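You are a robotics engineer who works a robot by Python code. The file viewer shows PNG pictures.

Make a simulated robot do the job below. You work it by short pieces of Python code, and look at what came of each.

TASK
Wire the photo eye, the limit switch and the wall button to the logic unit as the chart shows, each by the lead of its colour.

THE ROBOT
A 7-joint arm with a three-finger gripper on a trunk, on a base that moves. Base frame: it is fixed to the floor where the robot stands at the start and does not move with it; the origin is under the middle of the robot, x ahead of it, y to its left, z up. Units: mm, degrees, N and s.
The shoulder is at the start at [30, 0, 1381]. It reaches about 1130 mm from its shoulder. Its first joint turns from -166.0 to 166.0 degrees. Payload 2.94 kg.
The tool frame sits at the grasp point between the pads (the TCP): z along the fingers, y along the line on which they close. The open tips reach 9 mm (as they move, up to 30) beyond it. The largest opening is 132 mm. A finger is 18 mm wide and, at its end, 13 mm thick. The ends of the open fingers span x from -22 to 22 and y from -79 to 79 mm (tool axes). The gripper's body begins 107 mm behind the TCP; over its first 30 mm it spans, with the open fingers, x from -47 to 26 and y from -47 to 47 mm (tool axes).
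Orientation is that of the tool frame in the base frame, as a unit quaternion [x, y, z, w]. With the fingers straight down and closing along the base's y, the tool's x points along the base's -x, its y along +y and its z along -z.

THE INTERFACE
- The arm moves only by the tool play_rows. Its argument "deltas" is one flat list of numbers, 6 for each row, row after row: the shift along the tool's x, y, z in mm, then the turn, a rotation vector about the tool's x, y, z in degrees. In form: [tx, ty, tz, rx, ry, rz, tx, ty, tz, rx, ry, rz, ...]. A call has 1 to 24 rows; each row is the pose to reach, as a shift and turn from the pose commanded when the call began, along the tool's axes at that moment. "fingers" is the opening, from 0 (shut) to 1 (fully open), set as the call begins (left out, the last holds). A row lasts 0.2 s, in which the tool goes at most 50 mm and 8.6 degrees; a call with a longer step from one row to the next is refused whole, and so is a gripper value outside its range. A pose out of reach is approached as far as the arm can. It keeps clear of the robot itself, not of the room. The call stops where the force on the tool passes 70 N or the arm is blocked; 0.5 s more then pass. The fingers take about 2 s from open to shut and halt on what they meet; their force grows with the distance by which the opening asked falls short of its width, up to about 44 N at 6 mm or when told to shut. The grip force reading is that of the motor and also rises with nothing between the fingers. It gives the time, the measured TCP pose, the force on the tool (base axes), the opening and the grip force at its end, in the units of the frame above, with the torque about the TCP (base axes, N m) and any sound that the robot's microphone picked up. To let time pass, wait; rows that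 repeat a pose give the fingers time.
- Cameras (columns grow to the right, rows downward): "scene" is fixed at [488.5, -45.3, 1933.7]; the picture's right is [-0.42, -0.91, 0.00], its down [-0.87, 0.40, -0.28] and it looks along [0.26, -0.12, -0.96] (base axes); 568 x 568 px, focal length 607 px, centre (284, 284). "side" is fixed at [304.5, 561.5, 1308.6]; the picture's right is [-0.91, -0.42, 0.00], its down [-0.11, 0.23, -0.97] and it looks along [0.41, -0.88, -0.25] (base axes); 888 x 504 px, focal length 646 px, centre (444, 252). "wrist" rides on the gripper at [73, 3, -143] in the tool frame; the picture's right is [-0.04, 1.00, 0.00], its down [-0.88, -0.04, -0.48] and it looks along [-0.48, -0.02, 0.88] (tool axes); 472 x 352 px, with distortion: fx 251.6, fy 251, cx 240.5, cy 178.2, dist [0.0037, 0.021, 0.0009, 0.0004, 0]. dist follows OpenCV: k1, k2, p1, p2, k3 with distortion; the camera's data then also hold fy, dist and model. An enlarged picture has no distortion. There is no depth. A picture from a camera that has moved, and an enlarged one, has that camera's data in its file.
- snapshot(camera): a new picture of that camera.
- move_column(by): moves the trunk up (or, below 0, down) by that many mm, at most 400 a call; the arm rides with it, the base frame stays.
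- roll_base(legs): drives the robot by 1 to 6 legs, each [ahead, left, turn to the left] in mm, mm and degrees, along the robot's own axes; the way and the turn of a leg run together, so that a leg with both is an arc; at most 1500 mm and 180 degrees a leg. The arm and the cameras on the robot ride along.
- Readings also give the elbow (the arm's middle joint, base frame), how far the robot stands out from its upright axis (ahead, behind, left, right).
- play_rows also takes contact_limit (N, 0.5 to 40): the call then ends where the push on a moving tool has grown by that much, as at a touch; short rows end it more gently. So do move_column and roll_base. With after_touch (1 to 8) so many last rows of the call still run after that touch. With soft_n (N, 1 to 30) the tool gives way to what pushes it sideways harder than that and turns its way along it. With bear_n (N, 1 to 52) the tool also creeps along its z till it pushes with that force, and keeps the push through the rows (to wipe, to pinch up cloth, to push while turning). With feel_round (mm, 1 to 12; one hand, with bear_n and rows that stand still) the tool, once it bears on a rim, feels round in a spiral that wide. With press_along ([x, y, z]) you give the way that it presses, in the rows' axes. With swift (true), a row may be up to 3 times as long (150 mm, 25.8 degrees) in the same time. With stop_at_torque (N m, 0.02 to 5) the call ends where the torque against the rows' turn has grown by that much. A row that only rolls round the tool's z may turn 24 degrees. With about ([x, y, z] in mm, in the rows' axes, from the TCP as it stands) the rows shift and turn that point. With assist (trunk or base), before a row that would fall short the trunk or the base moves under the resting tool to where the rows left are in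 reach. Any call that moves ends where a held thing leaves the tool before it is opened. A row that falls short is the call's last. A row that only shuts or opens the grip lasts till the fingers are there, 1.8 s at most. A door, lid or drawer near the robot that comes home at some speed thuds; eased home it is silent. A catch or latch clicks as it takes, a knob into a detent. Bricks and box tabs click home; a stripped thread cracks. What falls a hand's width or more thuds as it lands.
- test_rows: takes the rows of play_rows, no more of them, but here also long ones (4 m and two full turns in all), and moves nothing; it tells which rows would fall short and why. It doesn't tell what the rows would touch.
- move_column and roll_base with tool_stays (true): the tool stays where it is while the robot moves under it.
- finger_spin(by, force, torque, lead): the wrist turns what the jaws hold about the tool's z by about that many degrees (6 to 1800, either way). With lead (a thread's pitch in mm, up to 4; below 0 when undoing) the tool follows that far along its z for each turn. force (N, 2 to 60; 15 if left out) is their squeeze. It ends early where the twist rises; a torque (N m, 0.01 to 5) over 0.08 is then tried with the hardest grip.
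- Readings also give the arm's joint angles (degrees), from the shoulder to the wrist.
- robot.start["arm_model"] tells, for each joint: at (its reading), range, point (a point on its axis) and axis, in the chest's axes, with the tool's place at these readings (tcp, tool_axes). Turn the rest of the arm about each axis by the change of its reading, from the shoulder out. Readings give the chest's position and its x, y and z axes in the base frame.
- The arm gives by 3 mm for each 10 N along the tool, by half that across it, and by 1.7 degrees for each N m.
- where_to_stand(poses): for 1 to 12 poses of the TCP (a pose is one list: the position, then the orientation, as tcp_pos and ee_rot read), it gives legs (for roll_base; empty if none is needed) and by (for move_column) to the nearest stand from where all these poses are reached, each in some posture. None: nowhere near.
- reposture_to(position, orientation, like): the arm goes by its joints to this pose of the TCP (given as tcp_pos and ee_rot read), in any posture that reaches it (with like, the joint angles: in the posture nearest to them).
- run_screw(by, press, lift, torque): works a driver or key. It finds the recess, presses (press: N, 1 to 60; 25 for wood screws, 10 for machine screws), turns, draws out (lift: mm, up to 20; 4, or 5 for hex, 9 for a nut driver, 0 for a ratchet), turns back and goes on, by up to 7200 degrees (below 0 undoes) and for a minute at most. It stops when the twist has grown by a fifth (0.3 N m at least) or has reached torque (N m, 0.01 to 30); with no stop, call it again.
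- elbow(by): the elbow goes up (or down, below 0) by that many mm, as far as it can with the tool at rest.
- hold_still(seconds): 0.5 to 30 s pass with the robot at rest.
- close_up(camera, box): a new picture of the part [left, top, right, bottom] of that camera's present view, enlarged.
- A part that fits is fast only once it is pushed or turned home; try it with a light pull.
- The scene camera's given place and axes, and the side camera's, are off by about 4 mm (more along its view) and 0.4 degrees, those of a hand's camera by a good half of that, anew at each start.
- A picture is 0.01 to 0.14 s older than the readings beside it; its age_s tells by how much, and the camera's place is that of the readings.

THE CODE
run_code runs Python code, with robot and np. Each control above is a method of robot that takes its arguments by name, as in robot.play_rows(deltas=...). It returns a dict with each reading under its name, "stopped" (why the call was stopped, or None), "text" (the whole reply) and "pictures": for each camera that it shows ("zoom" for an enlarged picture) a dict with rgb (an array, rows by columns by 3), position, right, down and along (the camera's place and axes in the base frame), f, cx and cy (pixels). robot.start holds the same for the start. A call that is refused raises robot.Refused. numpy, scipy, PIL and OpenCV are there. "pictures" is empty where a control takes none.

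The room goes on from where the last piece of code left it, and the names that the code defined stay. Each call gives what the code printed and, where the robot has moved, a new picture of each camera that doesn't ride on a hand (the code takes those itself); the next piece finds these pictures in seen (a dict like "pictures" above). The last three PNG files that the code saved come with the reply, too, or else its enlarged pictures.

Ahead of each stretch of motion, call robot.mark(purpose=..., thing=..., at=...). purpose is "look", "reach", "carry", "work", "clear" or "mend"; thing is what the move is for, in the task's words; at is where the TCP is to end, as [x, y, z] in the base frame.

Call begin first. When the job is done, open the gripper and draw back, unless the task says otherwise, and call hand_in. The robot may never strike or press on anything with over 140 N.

Request:
begin()

```text
The code runs in /workdir/runs/start0.
time: 0.0
tcp_pos: [415.6, -227.9, 1298.5]
ee_rot: [0.0, 1.0, 0.0, -0.001]
ft_force: [0.7, -0.6, 0.1]
moment: [-0.02, 0.01, -0.03]
finger_gap: 132.2
finger_force: 0.1
joint angles: [30.8, 2.5, 12.3, 116.5, 0.1, 48.6, -30.9]
elbow: [121.7, -53.7, 1809.5]
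trunk travel left (down, up): [-445.0, 95.0]
robot x, y, heading: [6.3, -0.9, 0.1]
stands out: [482.0, 270.0, 272.0, 317.0]
chest position: [3.4, -0.1, 1380.9]
chest axes: [[1.0, 0.0, -0.003], [0.0, 1.0, 0.0006], [0.003, -0.0006, 1.0]]
at 0 s; pictures: scene, side
```

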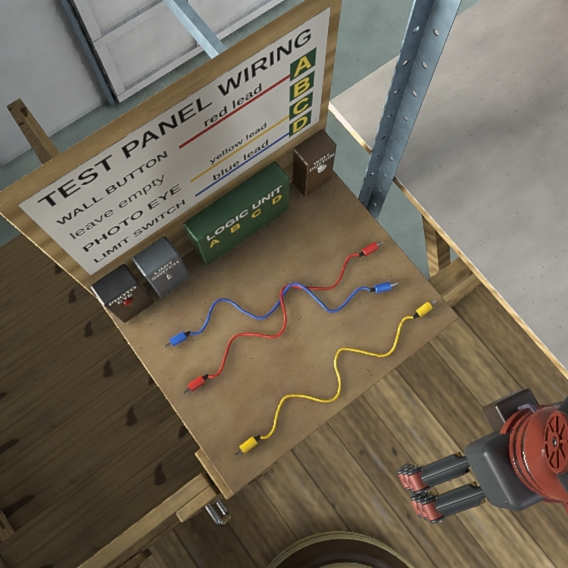

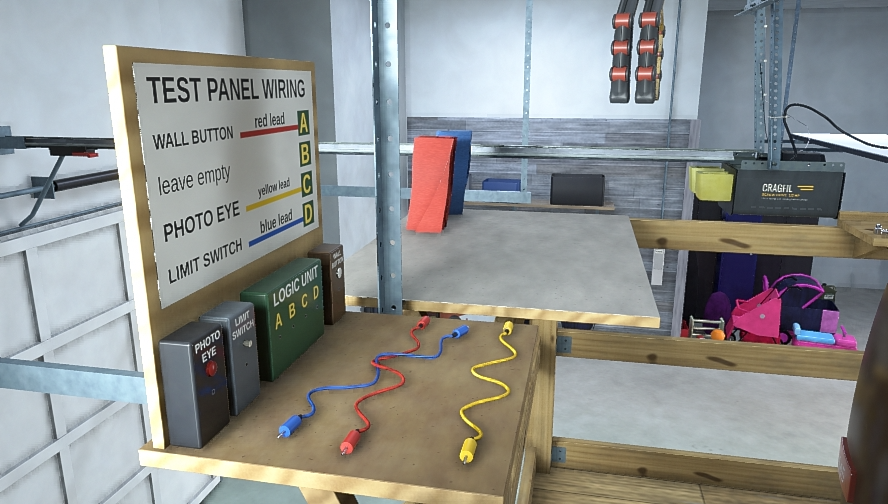

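```python
from PIL import Image
import cv2
print(robot.start.keys())
print(robot.start['arm_model'])
for k,v in robot.start['pictures'].items():
    print(k,{a:b for a,b in v.items() if a!='rgb'})
def sv(p,n): Image.fromarray(p['rgb']).save(n)
z1=robot.close_up(camera='side',box=[140,220,380,460])['pictures']['zoom']
z2=robot.close_up(camera='scene',box=[80,110,350,340])['pictures']['zoom']
z3=robot.close_up(camera='scene',box=[150,210,450,480])['pictures']['zoom']
print({a:b for a,b in z1.items() if a!='rgb'}, z1['rgb'].shape)
```

```text
dict_keys(['stopped', 'text', 'time', 'tcp_pos', 'ee_rot', 'ft_force', 'moment', 'finger_gap', 'finger_force', 'joint angles', 'elbow', 'trunk travel left (down, up)', 'robot x, y, heading', 'stands out', 'chest position', 'chest axes', 'pictures', 'arm_model'])
{'at': [30.8, 2.5, 12.34, 116.49, 0.07, 48.57, -30.85], 'range': [[-164.0, 164.0], [-84.0, 118.0], [-26.0, 95.0], [2.0, 147.0], [-164.0, 164.0], [-115.0, 115.0], [-172.0, 172.0]], 'point': [[26.3, 0.7, -176.8], [25.8, 0.8, 1.2], [33.5, -4.1, 224.6], [116.6, -53.9, 430.3], [225.6, -118.8, 374.7], [407.2, -226.8, 189.9], [407.5, -226.9, 119.9]], 'axis': [[0.003, -0.0006, -1.0], [0.5121, 0.8589, 0.0011], [0.5121, 0.8589, 0.0011], [0.5121, 0.8589, 0.0011], [0.647, -0.3849, -0.6582], [0.5128, 0.8585, 0.002], [0.005, -0.0006, -1.0]], 'slides': [False, False, False, False, False, False, False], 'tcp': [408.5, -227.0, -78.1], 'tool_axes': [[-1.0, 0.0, -0.005], [0.0, 1.0, -0.0006], [0.005, -0.0006, -1.0]]}
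scene {'position': array([ 488.5,  -45.3, 1933.7]), 'right': array([-0.4157, -0.9095,  0.    ]), 'down': array([-0.8726,  0.3989, -0.2819]), 'along': array([ 0.2564, -0.1172, -0.9594]), 'f': 606.7, 'cx': 284.0, 'cy': 284.0, 'age_s': 0.041}
wrist {'position': array([ 344.2, -226.1, 1441.4]), 'right': array([0.0441, 0.9991, 0.0015]), 'down': array([ 0.8789, -0.0395,  0.4754]), 'along': array([ 0.475 , -0.0196, -0.8797]), 'f': 251.6, 'cx': 240.5, 'cy': 178.2, 'fy': 251.0, 'dist': array([0.0037, 0.021 , 0.0009, 0.0004, 0.    ]), 'model': 'radial', 'age_s': 0.048}
side {'position': array([ 304.5,  561.5, 1308.6]), 'right': array([-0.9077, -0.4197,  0.    ]), 'down': array([-0.1063,  0.2298, -0.9674]), 'along': array([ 0.406 , -0.8781, -0.2532]), 'f': 646.0, 'cx': 444.0, 'cy': 252.0, 'age_s': 0.023}
{'position': array([ 304.5,  561.5, 1308.6]), 'right': array([-0.9077, -0.4197,  0.    ]), 'down': array([-0.1063,  0.2298, -0.9674]), 'along': array([ 0.406 , -0.8781, -0.2532]), 'f': 1356.6, 'cx': 830.4, 'cy': 67.2, 'age_s': 0.023} (504, 888, 3)
at 0 s; pictures: 002_zoom.png, 003_zoom.png, 004_zoom.png
```

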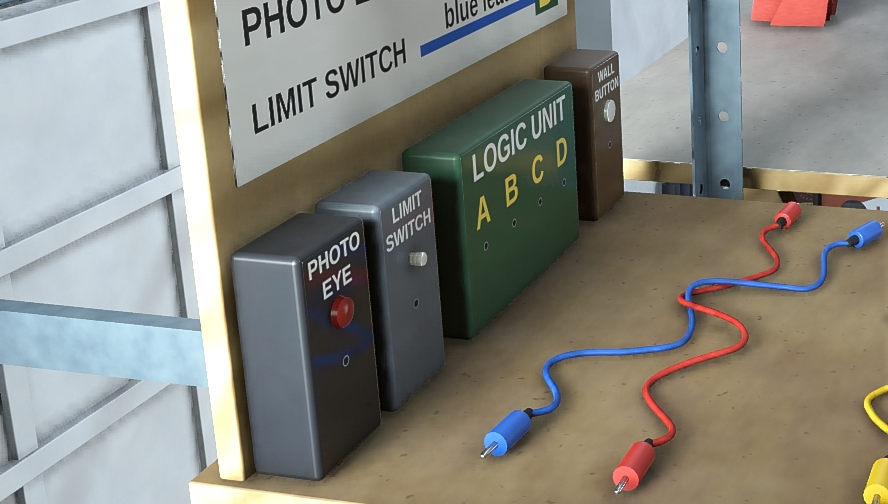

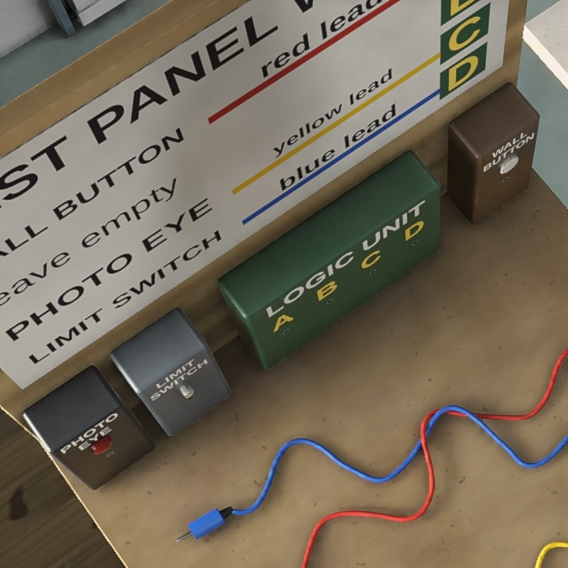

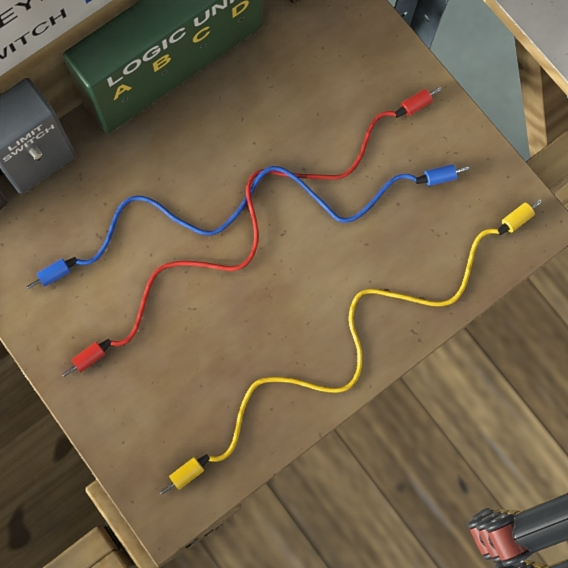

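```python
a=robot.close_up(camera='scene',box=[255,260,325,330])['pictures']['zoom']
b=robot.close_up(camera='side',box=[350,335,450,395])['pictures']['zoom']
w=robot.snapshot(camera='wrist')['pictures']['wrist']
sv(a,'a.png');sv(b,'b.png');sv(w,'w.png')
```

```text
at 0 s; pictures: a.png, b.png, w.png
```

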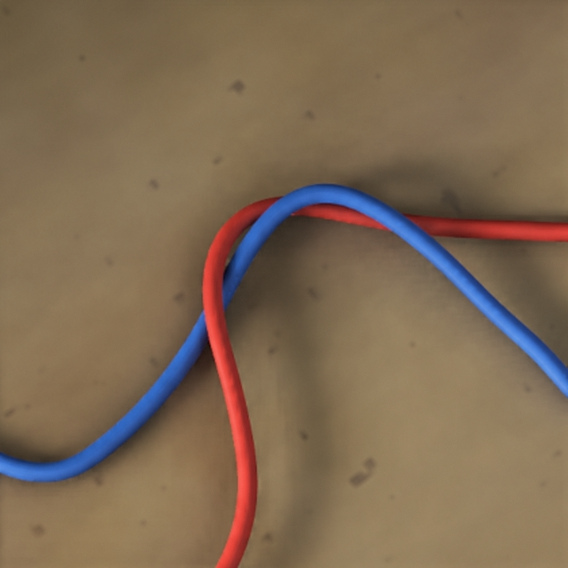

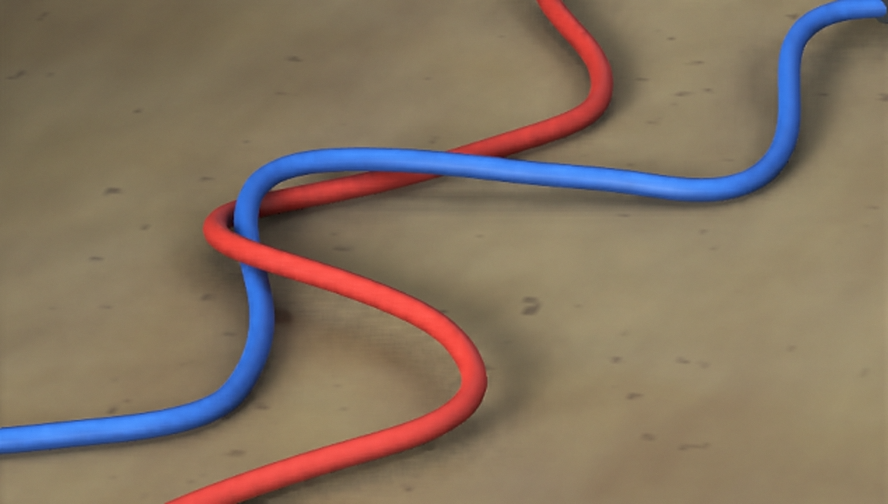

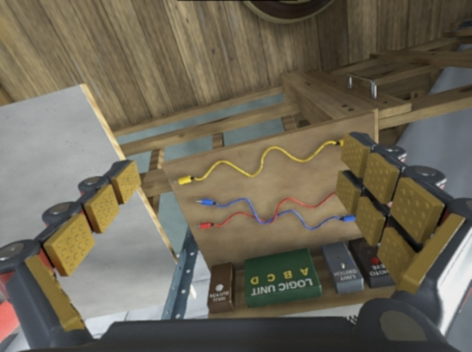

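```python
def ray(p,u,v):
    x=(u-p['cx'])/p['f']; y=(v-p['cy'])/p.get('fy',p['f'])
    if 'dist' in p:
        K=np.array([[p['f'],0,p['cx']],[0,p['fy'],p['cy']],[0,0,1]])
        x,y=cv2.undistortPoints(np.array([[[u,v]]],float),K,np.array(p['dist']))[0,0]
    d=x*np.array(p['right'])+y*np.array(p['down'])+np.array(p['along'])
    return np.array(p['position'],float),d/np.linalg.norm(d)
def tri(rs):
    A=np.zeros((3,3));b=np.zeros(3)
    for o,d in rs:
        M=np.eye(3)-np.outer(d,d);A+=M;b+=M@o
    X=np.linalg.solve(A,b)
    return X,[float(np.linalg.norm(np.cross(X-o,d))) for o,d in rs]
def proj(p,X):
    v=np.array(X,float)-p['position']
    z=v@p['along']
    return np.array([p['cx']+p['f']*(v@p['right'])/z,p['cy']+p.get('fy',p['f'])*(v@p['down'])/z])
def zoom(cam,box): return robot.close_up(camera=cam,box=[int(round(b)) for b in box])['pictures']['zoom']
s1=zoom('side',[150,320,298,404]); s2=zoom('side',[240,265,388,349])
c1=zoom('scene',[95,240,190,335]); c2=zoom('scene',[200,175,295,270]); c3=zoom('scene',[265,125,360,220])
sv(s1,'s1.png');sv(s2,'s2.png')
Image.fromarray(np.hstack([c1['rgb'],c2['rgb'],c3['rgb']])).save('c.png')
```

```text
at 0 s; pictures: s1.png, s2.png, c.png
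```

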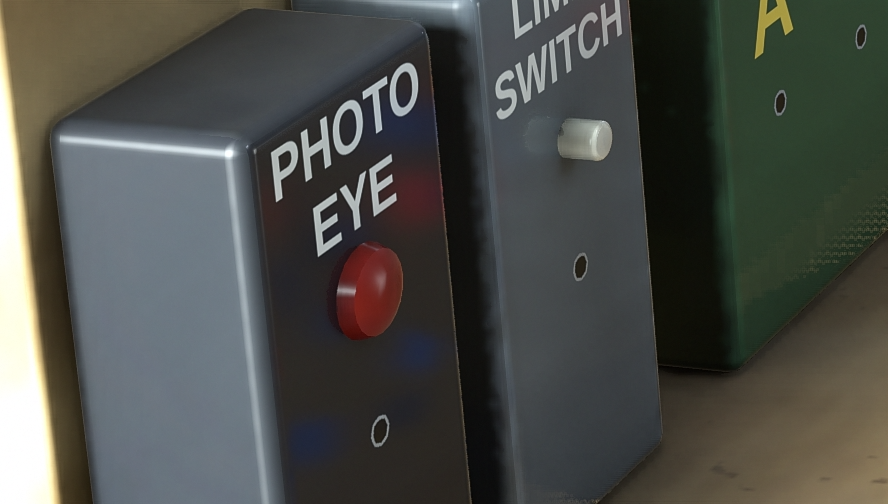

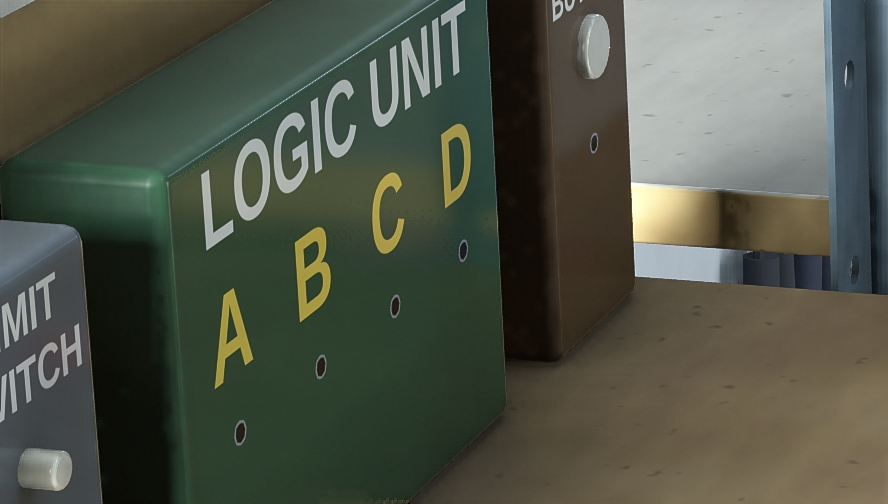

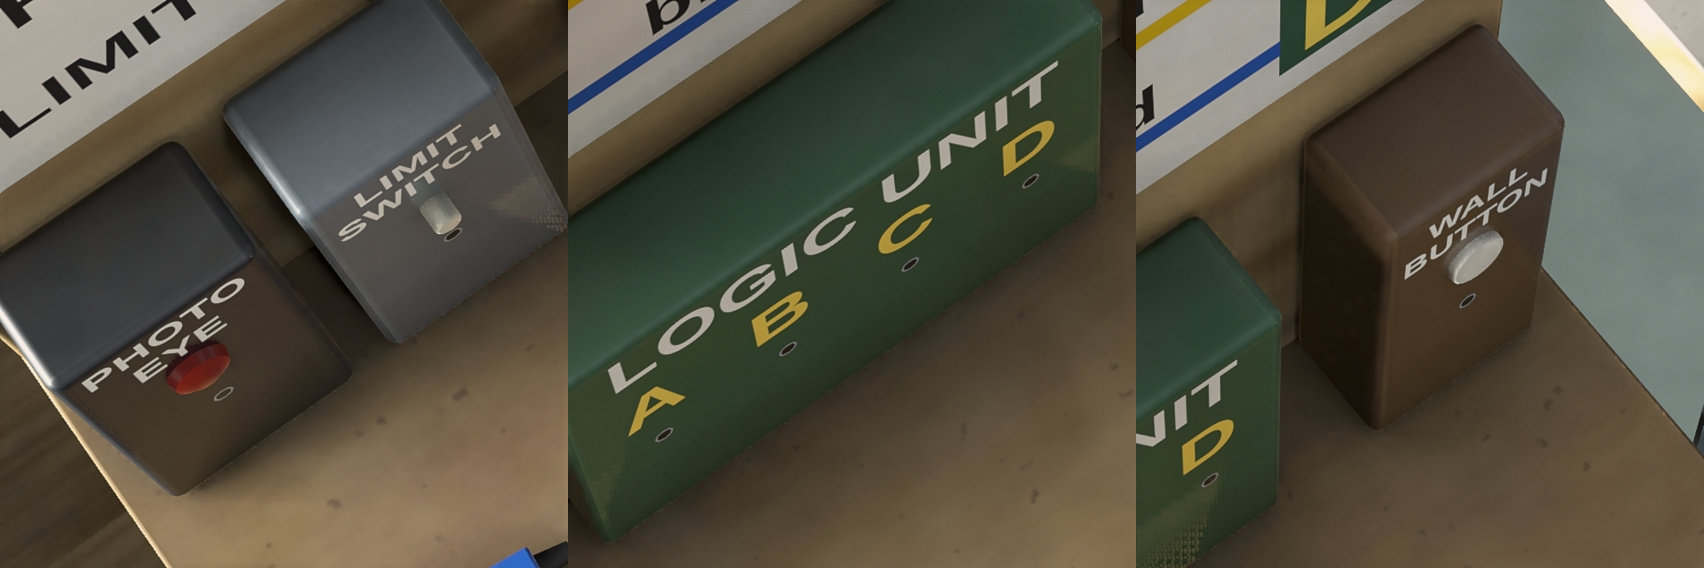

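```python
obs={'PE':[(s1,380,431),(c1,223.5,394)],'LS':[(s1,580.5,267),(c1,453,234.5)],
'A':[(s2,240,433),(c2,664-568,435.5)],'B':[(s2,321,366.5),(c2,787.5-568,349)],'C':[(s2,395,306.5),(c2,910-568,264.5)],'D':[(s2,463,251),(c2,1030.5-568,181)],
'WB':[(s2,594,143),(c3,1467.5-1136,301)]}
S0={}
for k,o in obs.items():
    X,e=tri([ray(*q) for q in o]);S0[k]=X;print(k,X.round(1),np.round(e,2))
pl_scene={'bL':(178,340),'rL':(196,383),'yL':(247,445),'rR':(371,249),'bR':(384,287),'yR':(424,310)}
pl_side={'bL':(289,427),'rL':(349,442),'yL':(468,451),'rR':(424,322),'bR':(461,331),'yR':(508,328)}
ZS={k:zoom('scene',[u-47,v-47,u+48,v+48]) for k,(u,v) in pl_scene.items()}
ZD={k:zoom('side',[u-74,v-42,u+74,v+42]) for k,(u,v) in pl_side.items()}
ks=list(pl_scene)
Image.fromarray(np.vstack([np.hstack([ZS[k]['rgb'][134:434,134:434] for k in ks[:3]]),np.hstack([ZS[k]['rgb'][134:434,134:434] for k in ks[3:]])])).resize((1800,1200),Image.LANCZOS).save('a.png')
Image.fromarray(np.vstack([np.hstack([ZD[k]['rgb'][102:402,294:594] for k in ks[:3]]),np.hstack([ZD[k]['rgb'][102:402,294:594] for k in ks[3:]])])).resize((1800,1200),Image.LANCZOS).save('b.png')
```

```text
PE [811.5  76.6 977.9] [1.27 1.27]
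LS [828.2   3.5 977.1] [1.02 1.02]
A [848.5 -85.4 976.3] [0.63 0.63]
B [ 858.  -127.   976.1] [0.59 0.59]
C [ 867.5 -168.8  975.5] [0.4 0.4]
D [ 877.  -210.6  975.1] [0.26 0.26]
WB [ 897.8 -302.   974.4] [0.06 0.06]
at 0 s; pictures: a.png, b.png
```

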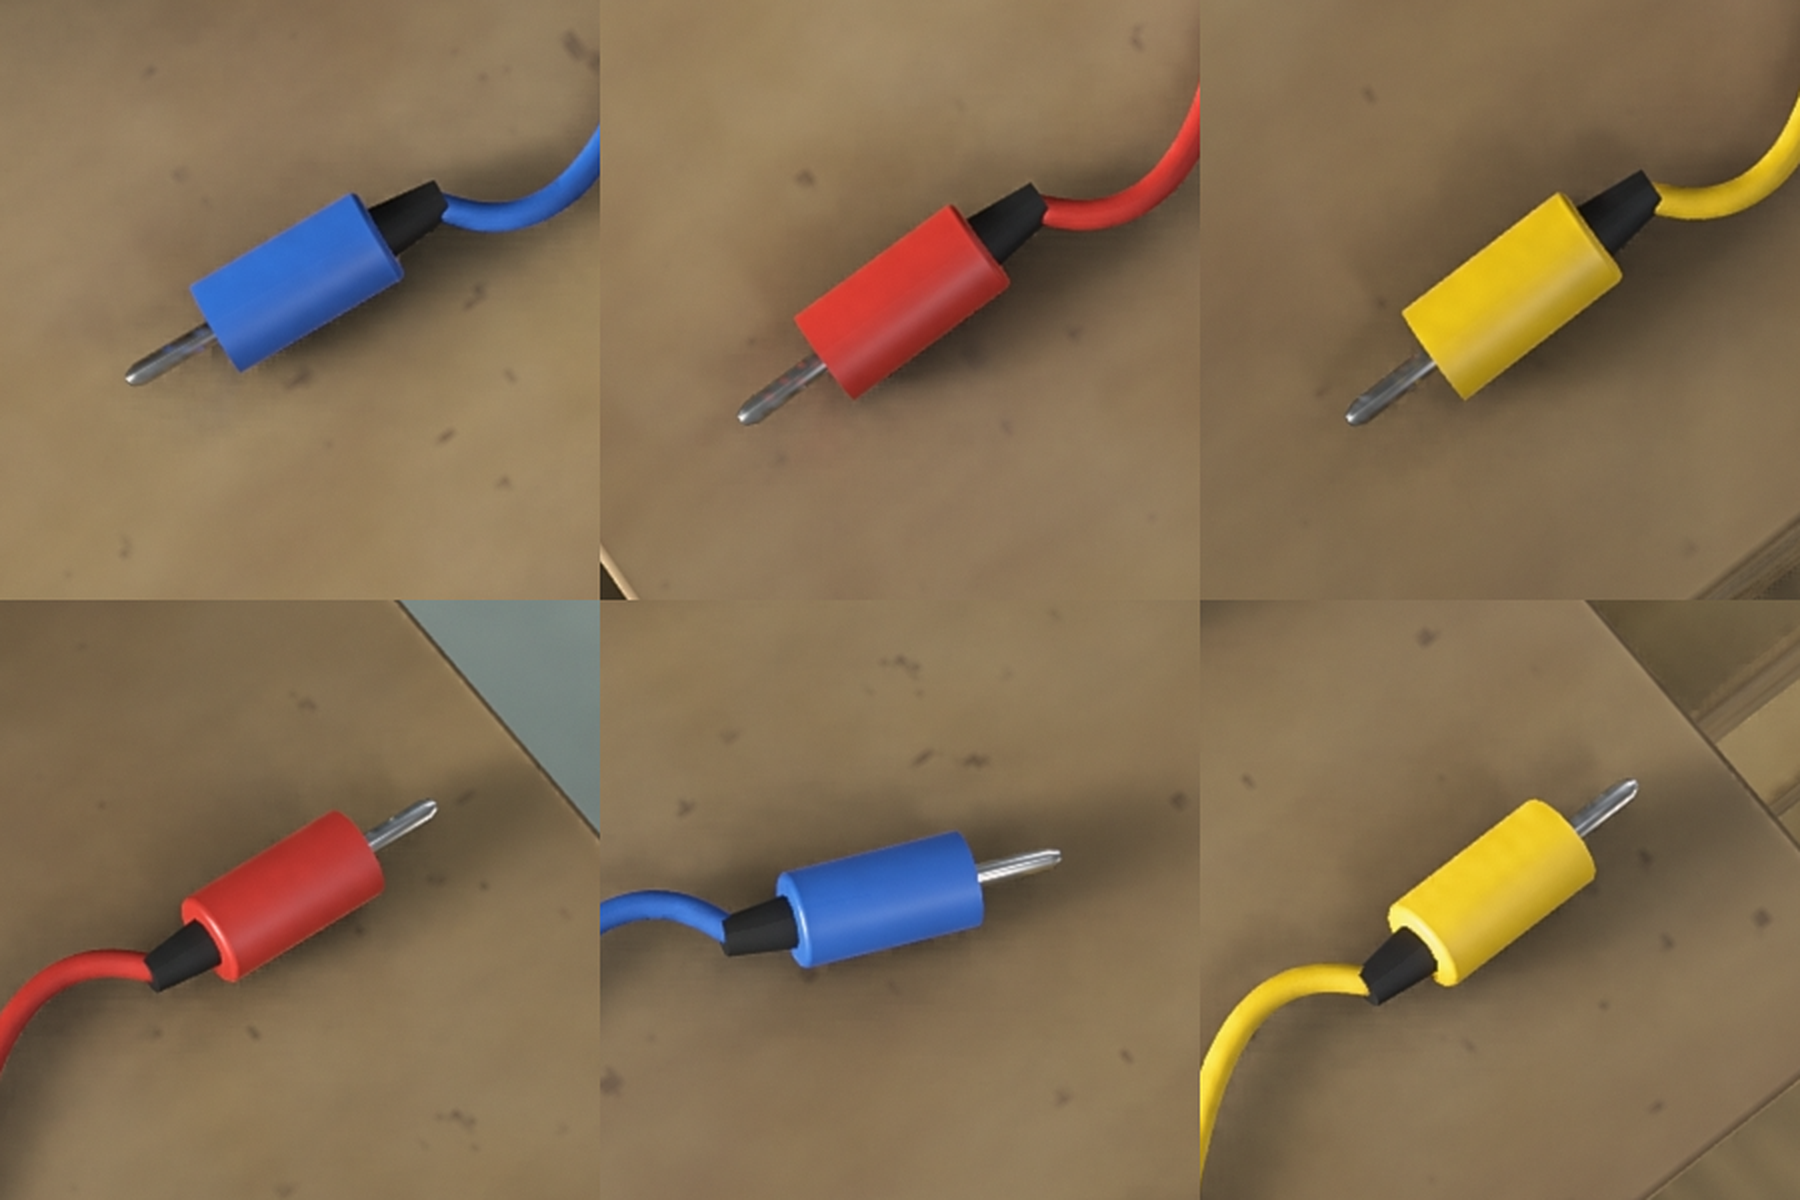

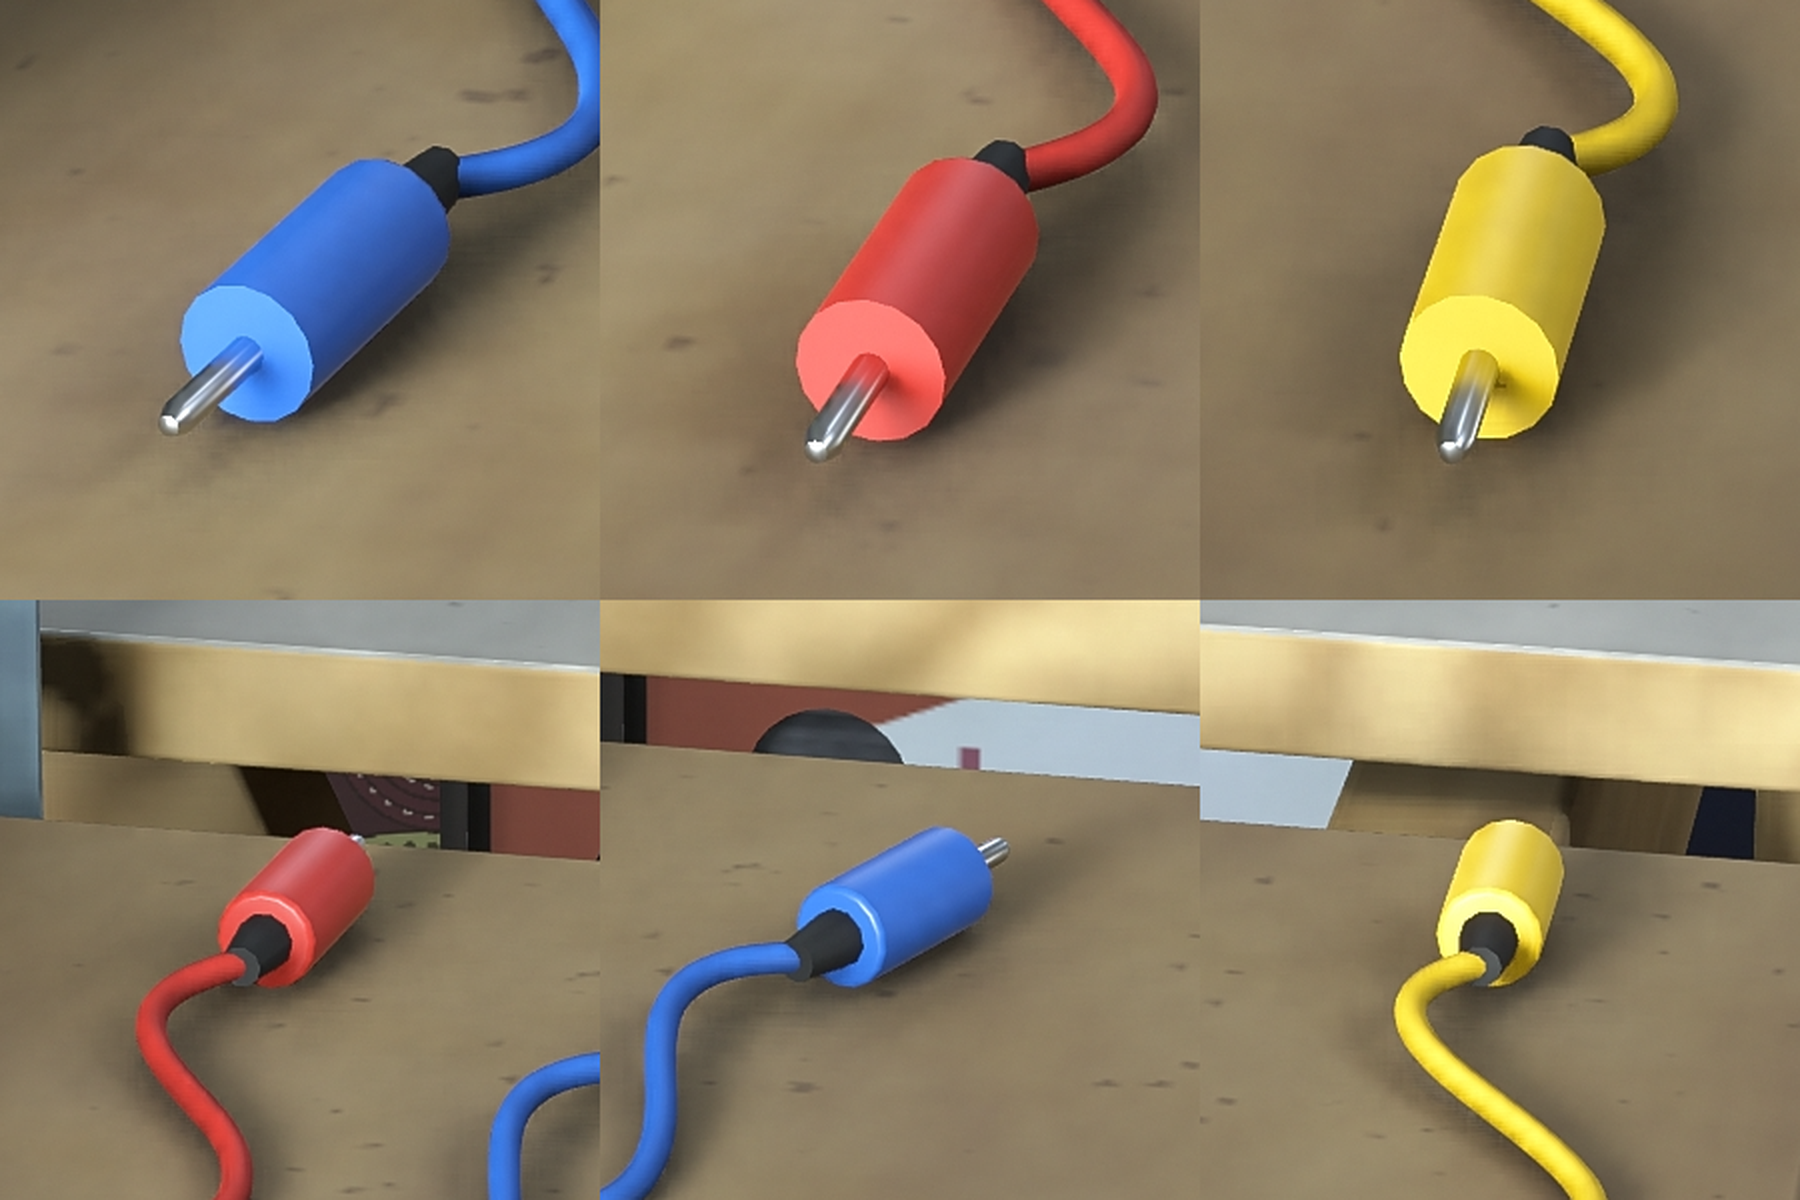

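```python
def sc(k,u,v):
    i=ks.index(k); return (ZS[k],(u-600*(i%3))/2+134,(v-600*(i//3))/2+134)
def sd(k,u,v):
    i=ks.index(k); return (ZD[k],(u-600*(i%3))/2+294,(v-600*(i//3))/2+102)
pts={
'bL_tip':[sc('bL',126,381),sd('bL',168,427)],'bL_face':[sc('bL',216,329),sd('bL',248,353)],
'rL_tip':[sc('rL',739,420),sd('rL',817,453)],'rL_face':[sc('rL',824,360),sd('rL',871,370)],
'yL_tip':[sc('yL',1347,421),sd('yL',1452,454)],'yL_face':[sc('yL',1433,357),sd('yL',1480,367)],
'rR_end':[sc('rR',151,976),sd('rR',243,967)],'bR_end':[sc('bR',726,937),sd('bR',798,962)],'yR_end':[sc('yR',1369,989),sd('yR',1482,965)],
'bR_tip':[sc('bR',1061,856),sd('bR',1007,845)]}
P0={}
for k,o in pts.items():
    X,e=tri([ray(*q) for q in o]);P0[k]=X;print(k,X.round(1),np.round(e,2))
w1=zoom('wrist',[200,240,300,315]); w2=zoom('wrist',[300,230,400,305]); w3=zoom('wrist',[160,165,260,240]); w4=zoom('wrist',[290,165,390,240])
print({a:b for a,b in w1.items() if a!='rgb'}, w1['rgb'].shape)
Image.fromarray(np.vstack([np.hstack([w1['rgb'],w2['rgb']]),np.hstack([w3['rgb'],w4['rgb']])])).resize((1888,1408),Image.LANCZOS).save('a.png')
```

```text
bL_tip [739.   60.1 930.4] [0.9 0.9]
bL_face [740.8  46.1 930. ] [0.77 0.77]
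rL_tip [654.9  59.9 930.9] [0.48 0.48]
rL_face [657.8  46.4 930.8] [0.24 0.24]
yL_tip [530.8  22.  931.4] [0.54 0.54]
yL_face [533.8   8.4 931.2] [0.72 0.72]
rR_end [ 750.3 -309.2  926.6] [0.66 0.66]
bR_end [ 686.1 -297.8  926.9] [1. 1.]
yR_end [ 612.7 -343.1  927.4] [1.62 1.62]
bR_tip [ 677.1 -347.2  927.1] [1.26 1.26]
{'position': array([ 344.2, -226.1, 1441.4]), 'right': array([0.0441, 0.9991, 0.0015]), 'down': array([ 0.8789, -0.0395,  0.4754]), 'along': array([ 0.475 , -0.0196, -0.8797]), 'f': 1183.0, 'cx': 191.5, 'cy': -291.0, 'age_s': 0.048} (351, 472, 3)
at 0 s; pictures: a.png
```

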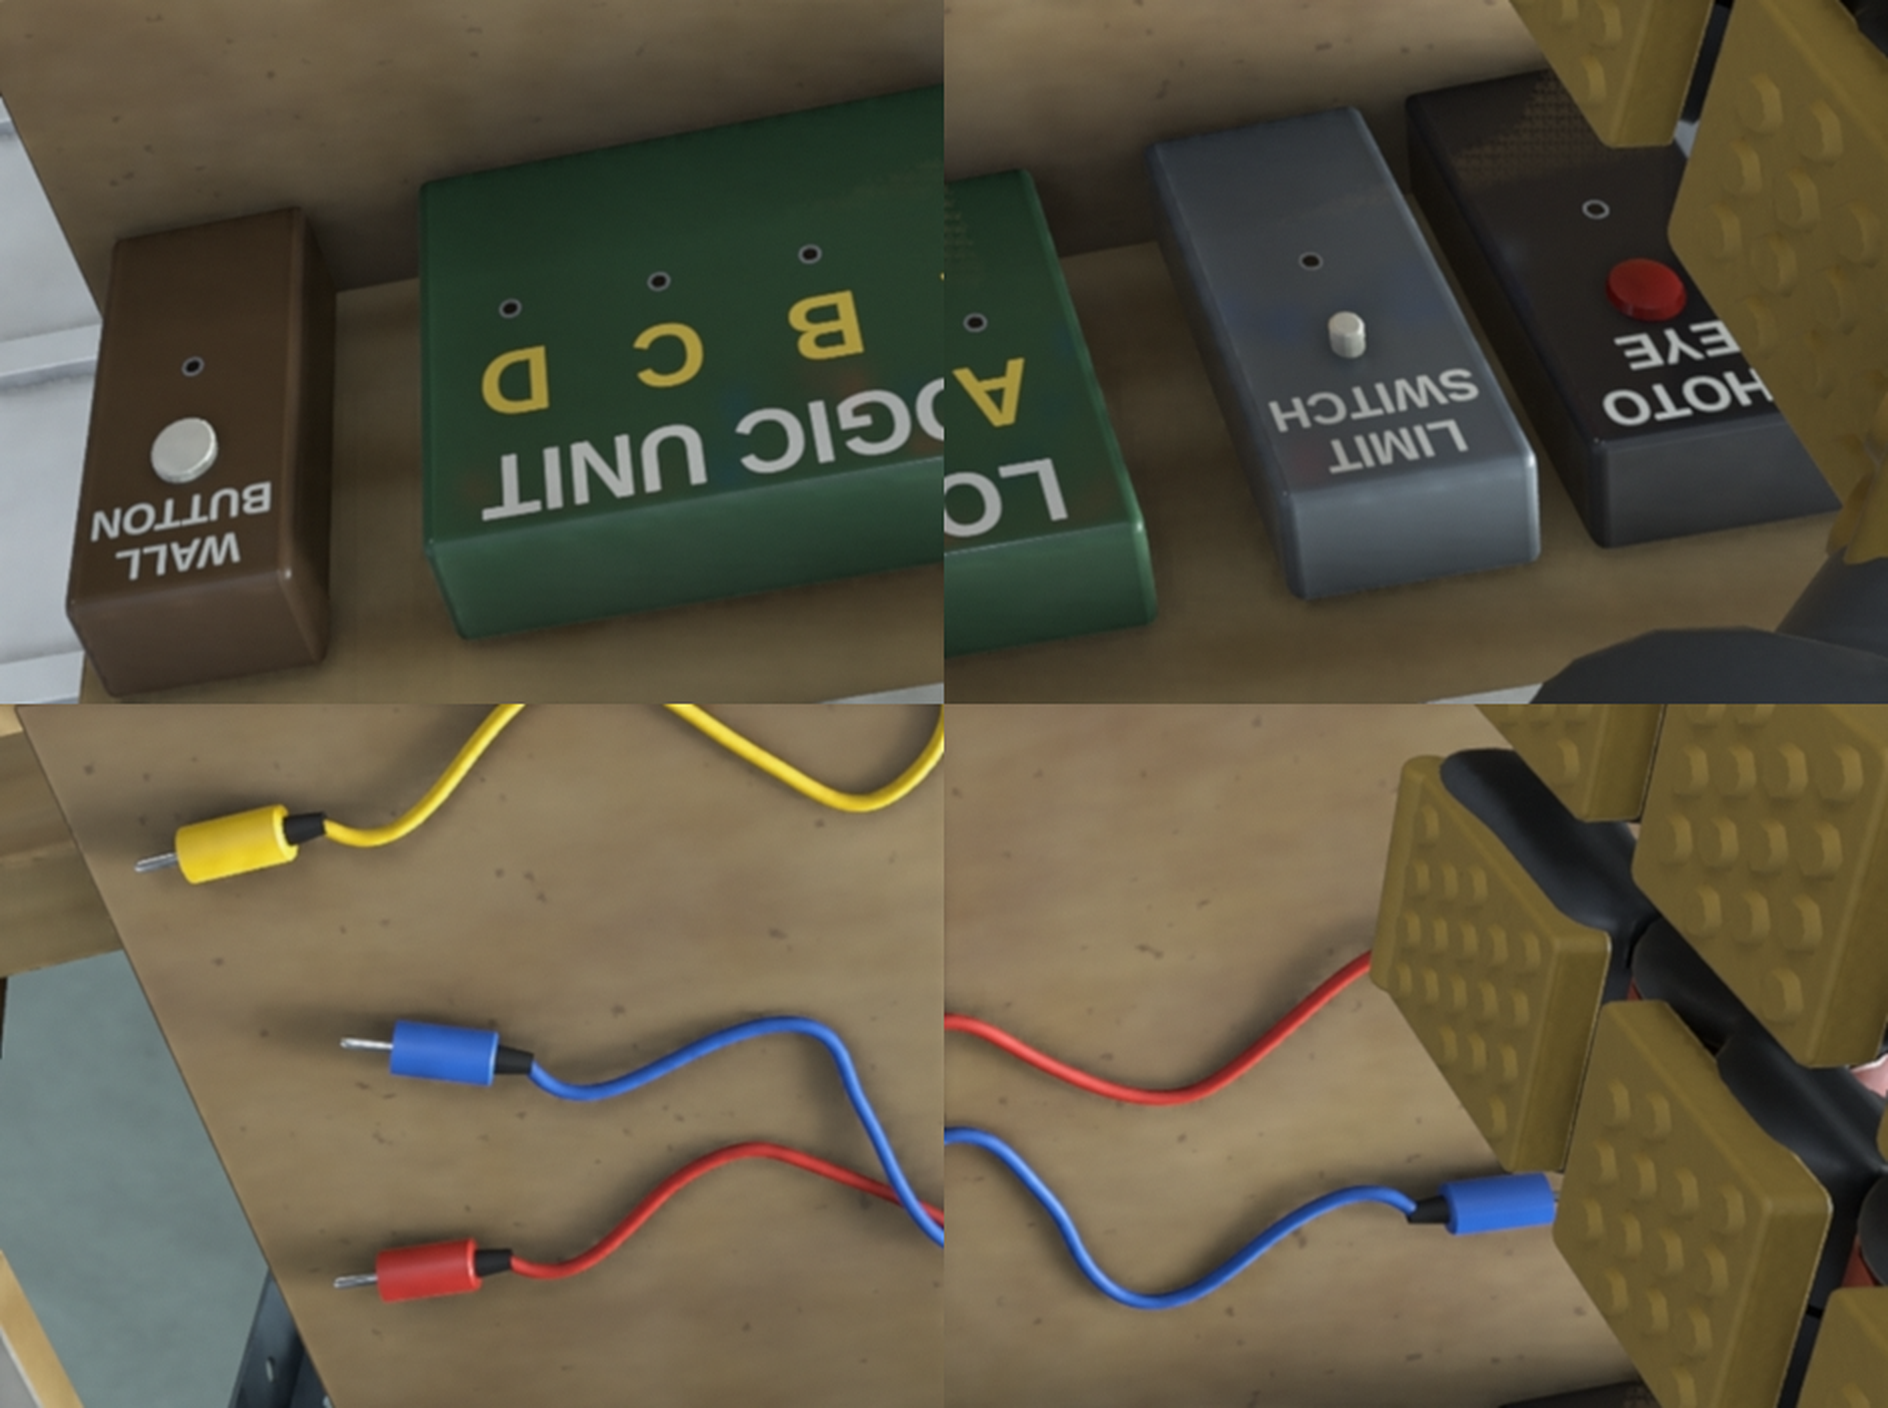

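```python
g1=zoom('side',[540,0,740,113]); g2=zoom('scene',[385,375,568,558]); g3=zoom('scene',[160,388,440,568])
sv(g1,'a.png');sv(g2,'b.png');sv(g3,'c.png')
for g in (g1,g2): print(proj(g,robot.start['tcp_pos']),g['f'])
SC=robot.start['pictures']['scene'];SD=robot.start['pictures']['side']
for n,a,b in [('chart TL',(19,205),(133,63)),('chart TR',(330,8),(311,71)),('chart BL',(91,275),(162,307)),('table FL',(228,497),(503,497)),('table FR',(457,317),(540,325))]:
    X,e=tri([ray(SC,*a),ray(SD,*b)]);print(n,X.round(1),np.round(e,1),'d',((X-S0['PE'])@[0.975,0.222,0]).round(1))
```

```text
[466.06454423 408.68605369] 2868.2
[290.60061087 240.04934709] 1883.0
chart TL [ 848.1  102.3 1328.4] [2.6 2.6] d 41.4
chart TR [ 941.8 -313.9 1327. ] [0.6 0.6] d 40.4
chart BL [ 846.   102.2 1080.5] [1.4 1.4] d 39.3
table FL [477.2  55.8 930.4] [0.3 0.3] d -330.5
table FR [ 581.6 -413.9  921.9] [0.8 0.8] d -333.0
at 0 s; pictures: a.png, b.png, c.png
```

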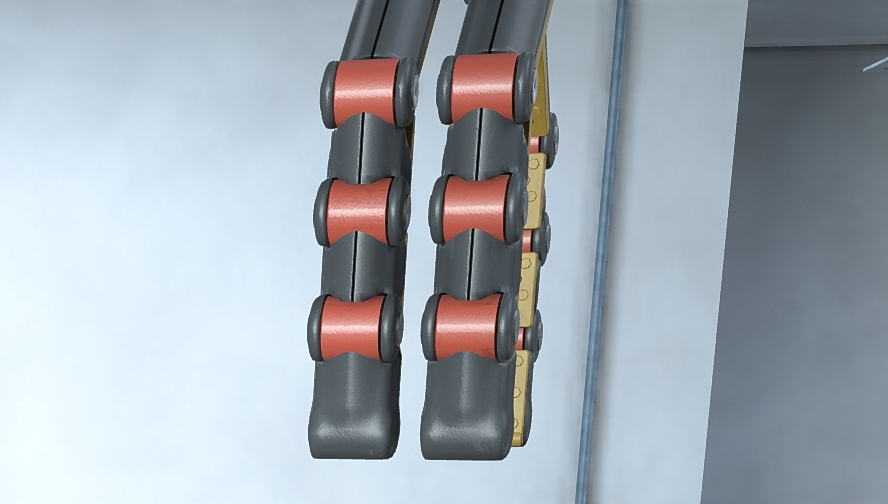

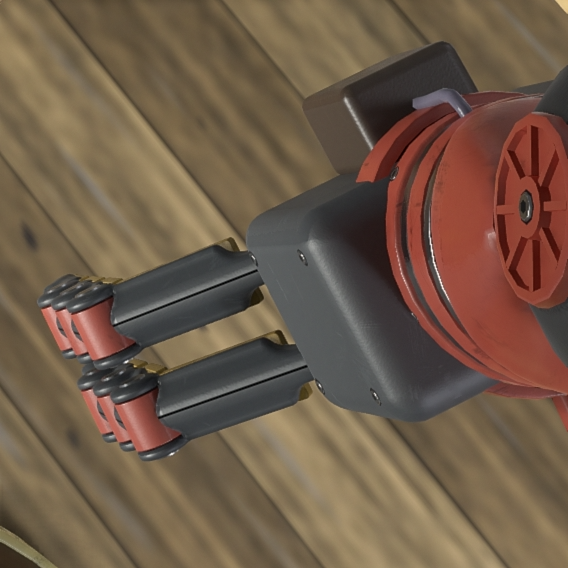

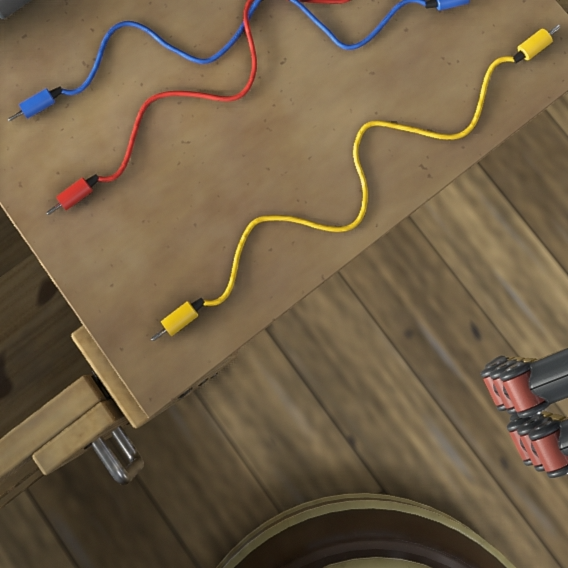

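```python
from scipy.spatial.transform import Rotation as Rot, Slerp
from scipy.optimize import least_squares
OBS=[]  # (name, cam, pic(no rgb), u, v)
def add(name,cam,p,u,v): OBS.append((name,cam,{a:b for a,b in p.items() if a!='rgb'},u,v))
for k,o in obs.items(): add(k,'side',*o[0]); add(k,'scene',*o[1])
for k,o in pts.items(): add(k,'scene',*o[0]); add(k,'side',*o[1])
ky=351/704
for k,u,v in [('WB',192.5,366),('D',510.5,308),('C',659,281),('B',810,254)]: add(k,'wrist',w1,u/2,v*ky)
for k,u,v in [('A',975,322.5),('LS',1310.5,261),('PE',1595.5,209)]: add(k,'wrist',w2,(u-944)/2,v*ky)
for k,u,v in [('yR_tip',135,867),('yR_end',325,823),('bR_tip',341,1043),('bR_end',532,1064),('rR_tip',334,1283),('rR_end',512,1260)]: add(k,'wrist',w3,u/2,(v-704)*ky)
add('bL_end','wrist',w4,(1410-944)/2,(1214-704)*ky)
add('bL_end','scene',*sc('bL',441,199));add('yR_tip','scene',*sc('yR',1637,782));add('rR_tip','scene',*sc('rR',437,803))
SOCK=['PE','LS','A','B','C','D','WB']
def camfix(p,c):
    R=np.array([p['right'],p['down'],p['along']],float).T
    U,_,Vt=np.linalg.svd(R);R=U@Vt
    q=dict(p);q['position']=np.array(p['position'])+R@c[:3]
    R2=R@Rot.from_rotvec(np.radians(c[3:])).as_matrix()
    q['right'],q['down'],q['along']=R2.T
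    return q
def BA(verbose=True):
    global CAM,PT
    names=[n for n in dict.fromkeys(o[0] for o in OBS) if sum(o[0]==n for o in OBS)>1]
    ob=[o for o in OBS if o[0] in names]
    X0=np.array([tri([ray(*o[2:]) for o in ob if o[0]==n])[0] for n in names])
    cams=['scene','side','wrist']
    views=list(dict.fromkeys(tuple(o[2]['position']) for o in ob if o[1]=='wrist'))
    nv=len(views)
    def res(x,full=False):
        C=dict(zip(cams,x[:18].reshape(3,6)));V=x[18:18+6*nv].reshape(-1,6);P=dict(zip(names,x[18+6*nv:].reshape(-1,3)))
        r=[]
        for n,c,p,u,v in ob:
            cc=C[c]+(V[views.index(tuple(p['position']))] if c=='wrist' else 0)
            q=camfix(p,cc); dep=(P[n]-q['position'])@q['along']
            s=np.hypot(0.6,(0.05 if n in SOCK else 0.3)*p['f']/dep)
            r+=list((proj(q,P[n])-[u,v])/s)
        if full: return C,V,P,np.array(r).reshape(-1,2)
        for c in cams:
            k=0.55 if c=='wrist' else 1
            r+=list(C[c]/(k*np.array([3,3,5,.3,.3,.3])))
        r+=list((V/np.array([.25,.25,.25,.05,.05,.05])).ravel())
        S=np.array([P[k] for k in SOCK]); r+=list((S[:,2]-S[:,2].mean())/0.05)
        d=S[-1]-S[0];d/=np.linalg.norm(d); r+=list(((S-S[0])@np.array([-d[1],d[0],0]))/0.1)
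        zz=np.array([P[n][2] for n in names if n[:2] in ks]); r+=list((zz-zz.mean())/0.3)
        return np.array(r)
    s=least_squares(res,np.r_[np.zeros(18+6*nv),X0.ravel()])
    CAM,V,PT,r=res(s.x,True)
    if verbose:
        print('cost',round(s.cost,1),'n',len(ob),'worst',[(ob[i][0],ob[i][1],r[i].round(1)) for i in np.argsort(-np.abs(r).max(1))[:3]])
        for c in cams: print(c,CAM[c].round(2))
        print(V.round(2))
        for n in names: print(n,PT[n].round(1))
BA()
def RR(yaw,tilt=0,roll=0):
    y,t=np.radians([yaw,tilt]);a=np.array([np.cos(y),np.sin(y),0]);ez=np.array([0,0,1.])
    z=-ez*np.cos(t)+a*np.sin(t);x=-a*np.cos(t)-ez*np.sin(t)
    return Rot.from_rotvec(-a*np.radians(roll))*Rot.from_matrix(np.array([x,np.cross(z,x),z]).T)
nrm=np.array([.975,.222,0])
poses=[[*(PT[k]-22*nrm+[0,0,22]),*RR(12.8,4,r).as_quat()] for k,r in [('PE',18),('LS',15),('A',0),('D',0),('WB',18)]]
poses+=[[*p,*RR(y,4).as_quat()] for p,y in [([743,25,950],97),([662,25,950],102),([538,-13,950],102),([615,-358,950],-78),([683,-313,950],-100),([752,-325,950],-85)]]
poses=[[float(v) for v in p] for p in poses]
print(robot.where_to_stand(poses=poses)['text'])
```

```text
cost 7.4 n 51 worst [('bR_tip', 'wrist', array([-0.1, -0.9])), ('A', 'wrist', array([ 0.7, -0.3])), ('B', 'side', array([-0.1,  0.6]))]
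scene [ 1.28 -0.99  6.53  0.13  0.04  0.01]
side [-2.62 -0.61 -2.17  0.22  0.21  0.09]
wrist [ 0.02 -0.65 -2.1  -0.02 -0.06 -0.25]
[[ 0.   -0.01 -0.02 -0.   -0.01 -0.02]]
PE [814.1  72.6 979.2]
LS [ 8.302e+02 -2.000e-01  9.792e+02]
A [849.7 -88.7 979.2]
B [ 858.9 -130.1  979.2]
C [ 868.  -171.4  979.2]
D [ 877.1 -212.8  979.2]
WB [ 897.2 -303.4  979.2]
bL_tip [741.9  55.9 931. ]
bL_face [743.6  41.9 930.9]
rL_tip [658.   55.5 931. ]
rL_face [660.9  42.  931. ]
yL_tip [533.8  17.5 931. ]
yL_face [536.7   4.  931. ]
rR_end [ 750.9 -310.9  930.9]
bR_end [ 687.  -299.7  930.8]
yR_end [ 613.7 -344.8  931. ]
bR_tip [ 678.  -348.9  931.1]
yR_tip [ 624.4 -393.8  930.9]
rR_tip [ 757.4 -360.9  930.9]
bL_end [747.7   6.6 931. ]
legs: [[150.0, -75.0, 0.0]]
by: 0.0
at 0 s; pictures: scene, side
```

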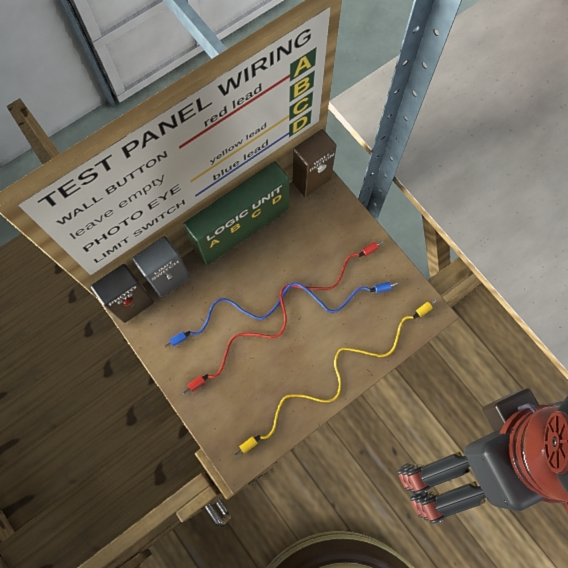

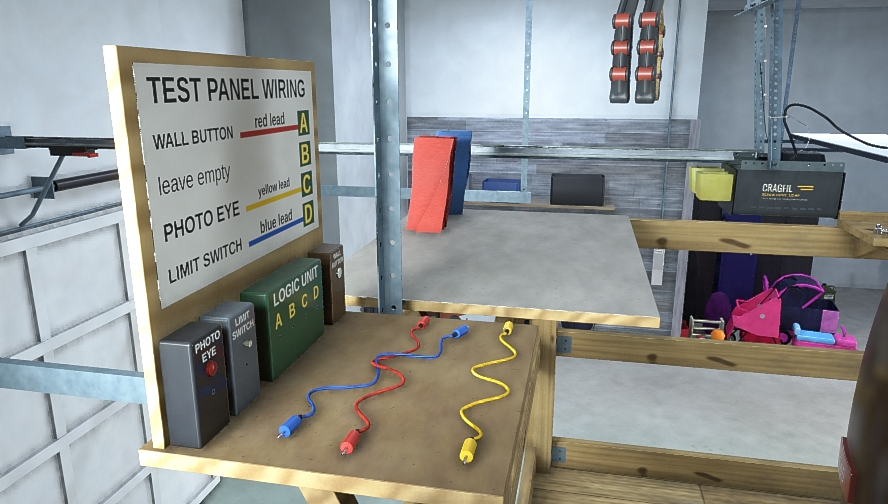

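```python
np.set_printoptions(suppress=True,linewidth=160)
def cray(cam,p,u,v): return ray(camfix(p,CAM[cam]),u,v)
def cproj(cam,p,X): return proj(camfix(p,CAM[cam]),X)
def onz(r,z): o,d=r; return o+d*(z-o[2])/d[2]
print('post',tri([cray('scene',SC,376,217),cray('side',SD,402,314)]),tri([cray('scene',SC,358,197),cray('side',SD,379,313)]))
ST={'last':robot.start}
def show(r):
    ST['last']=r
    print('t',r['time'],'tcp',r['tcp_pos'],'F',r['ft_force'],'M',r['moment'],'gap',r['finger_gap'],r['finger_force'],'stop',r['stopped'])
    ex={k:v for k,v in r.items() if k not in robot.start and k!='pictures'}
    if ex: print('   ',ex)
    return r
def cur(): r=ST['last']; return np.array(r['tcp_pos'],float),Rot.from_quat(r['ee_rot'])
robot.mark(purpose='reach',thing='red lead, left plug',at=[665,21,952])
r=show(robot.roll_base(legs=[[150,-75,0]]));print(r['text'])
```

```text
post (array([ 809.72447315, -371.16795672,  924.68468154]), [4.481592169413754, 4.481592169413749]) (array([ 854.50673097, -361.20471939,  923.61626515]), [0.5252514269282523, 0.5252514269282649])
t 2.0 tcp [565.2, -303.2, 1301.1] F [-0.4, 0.1, -0.3] M [0.03, -0.03, 0.02] gap 132.2 0.0 stop None
time: 2.0
tcp_pos: [565.2, -303.2, 1301.1]
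ee_rot: [0.001, 1.0, 0.0, 0.0]
ft_force: [-0.4, 0.1, -0.3]
moment: [0.03, -0.03, 0.02]
finger_gap: 132.2
finger_force: 0.0
joint angles: [30.9, 2.3, 12.3, 116.7, 0.1, 48.7, -31.0]
elbow: [274.1, -129.0, 1810.4]
trunk travel left (down, up): [-445.0, 95.0]
robot x, y, heading: [149.2, -73.2, 0.0]
stands out: [478.0, 295.0, 274.0, 316.0]
chest position: [153.8, -74.8, 1379.1]
chest axes: [[1.0, -0.0013, -0.0014], [0.0013, 1.0, -0.0003], [0.0014, 0.0003, 1.0]]
at 2 s; pictures: scene, side
```

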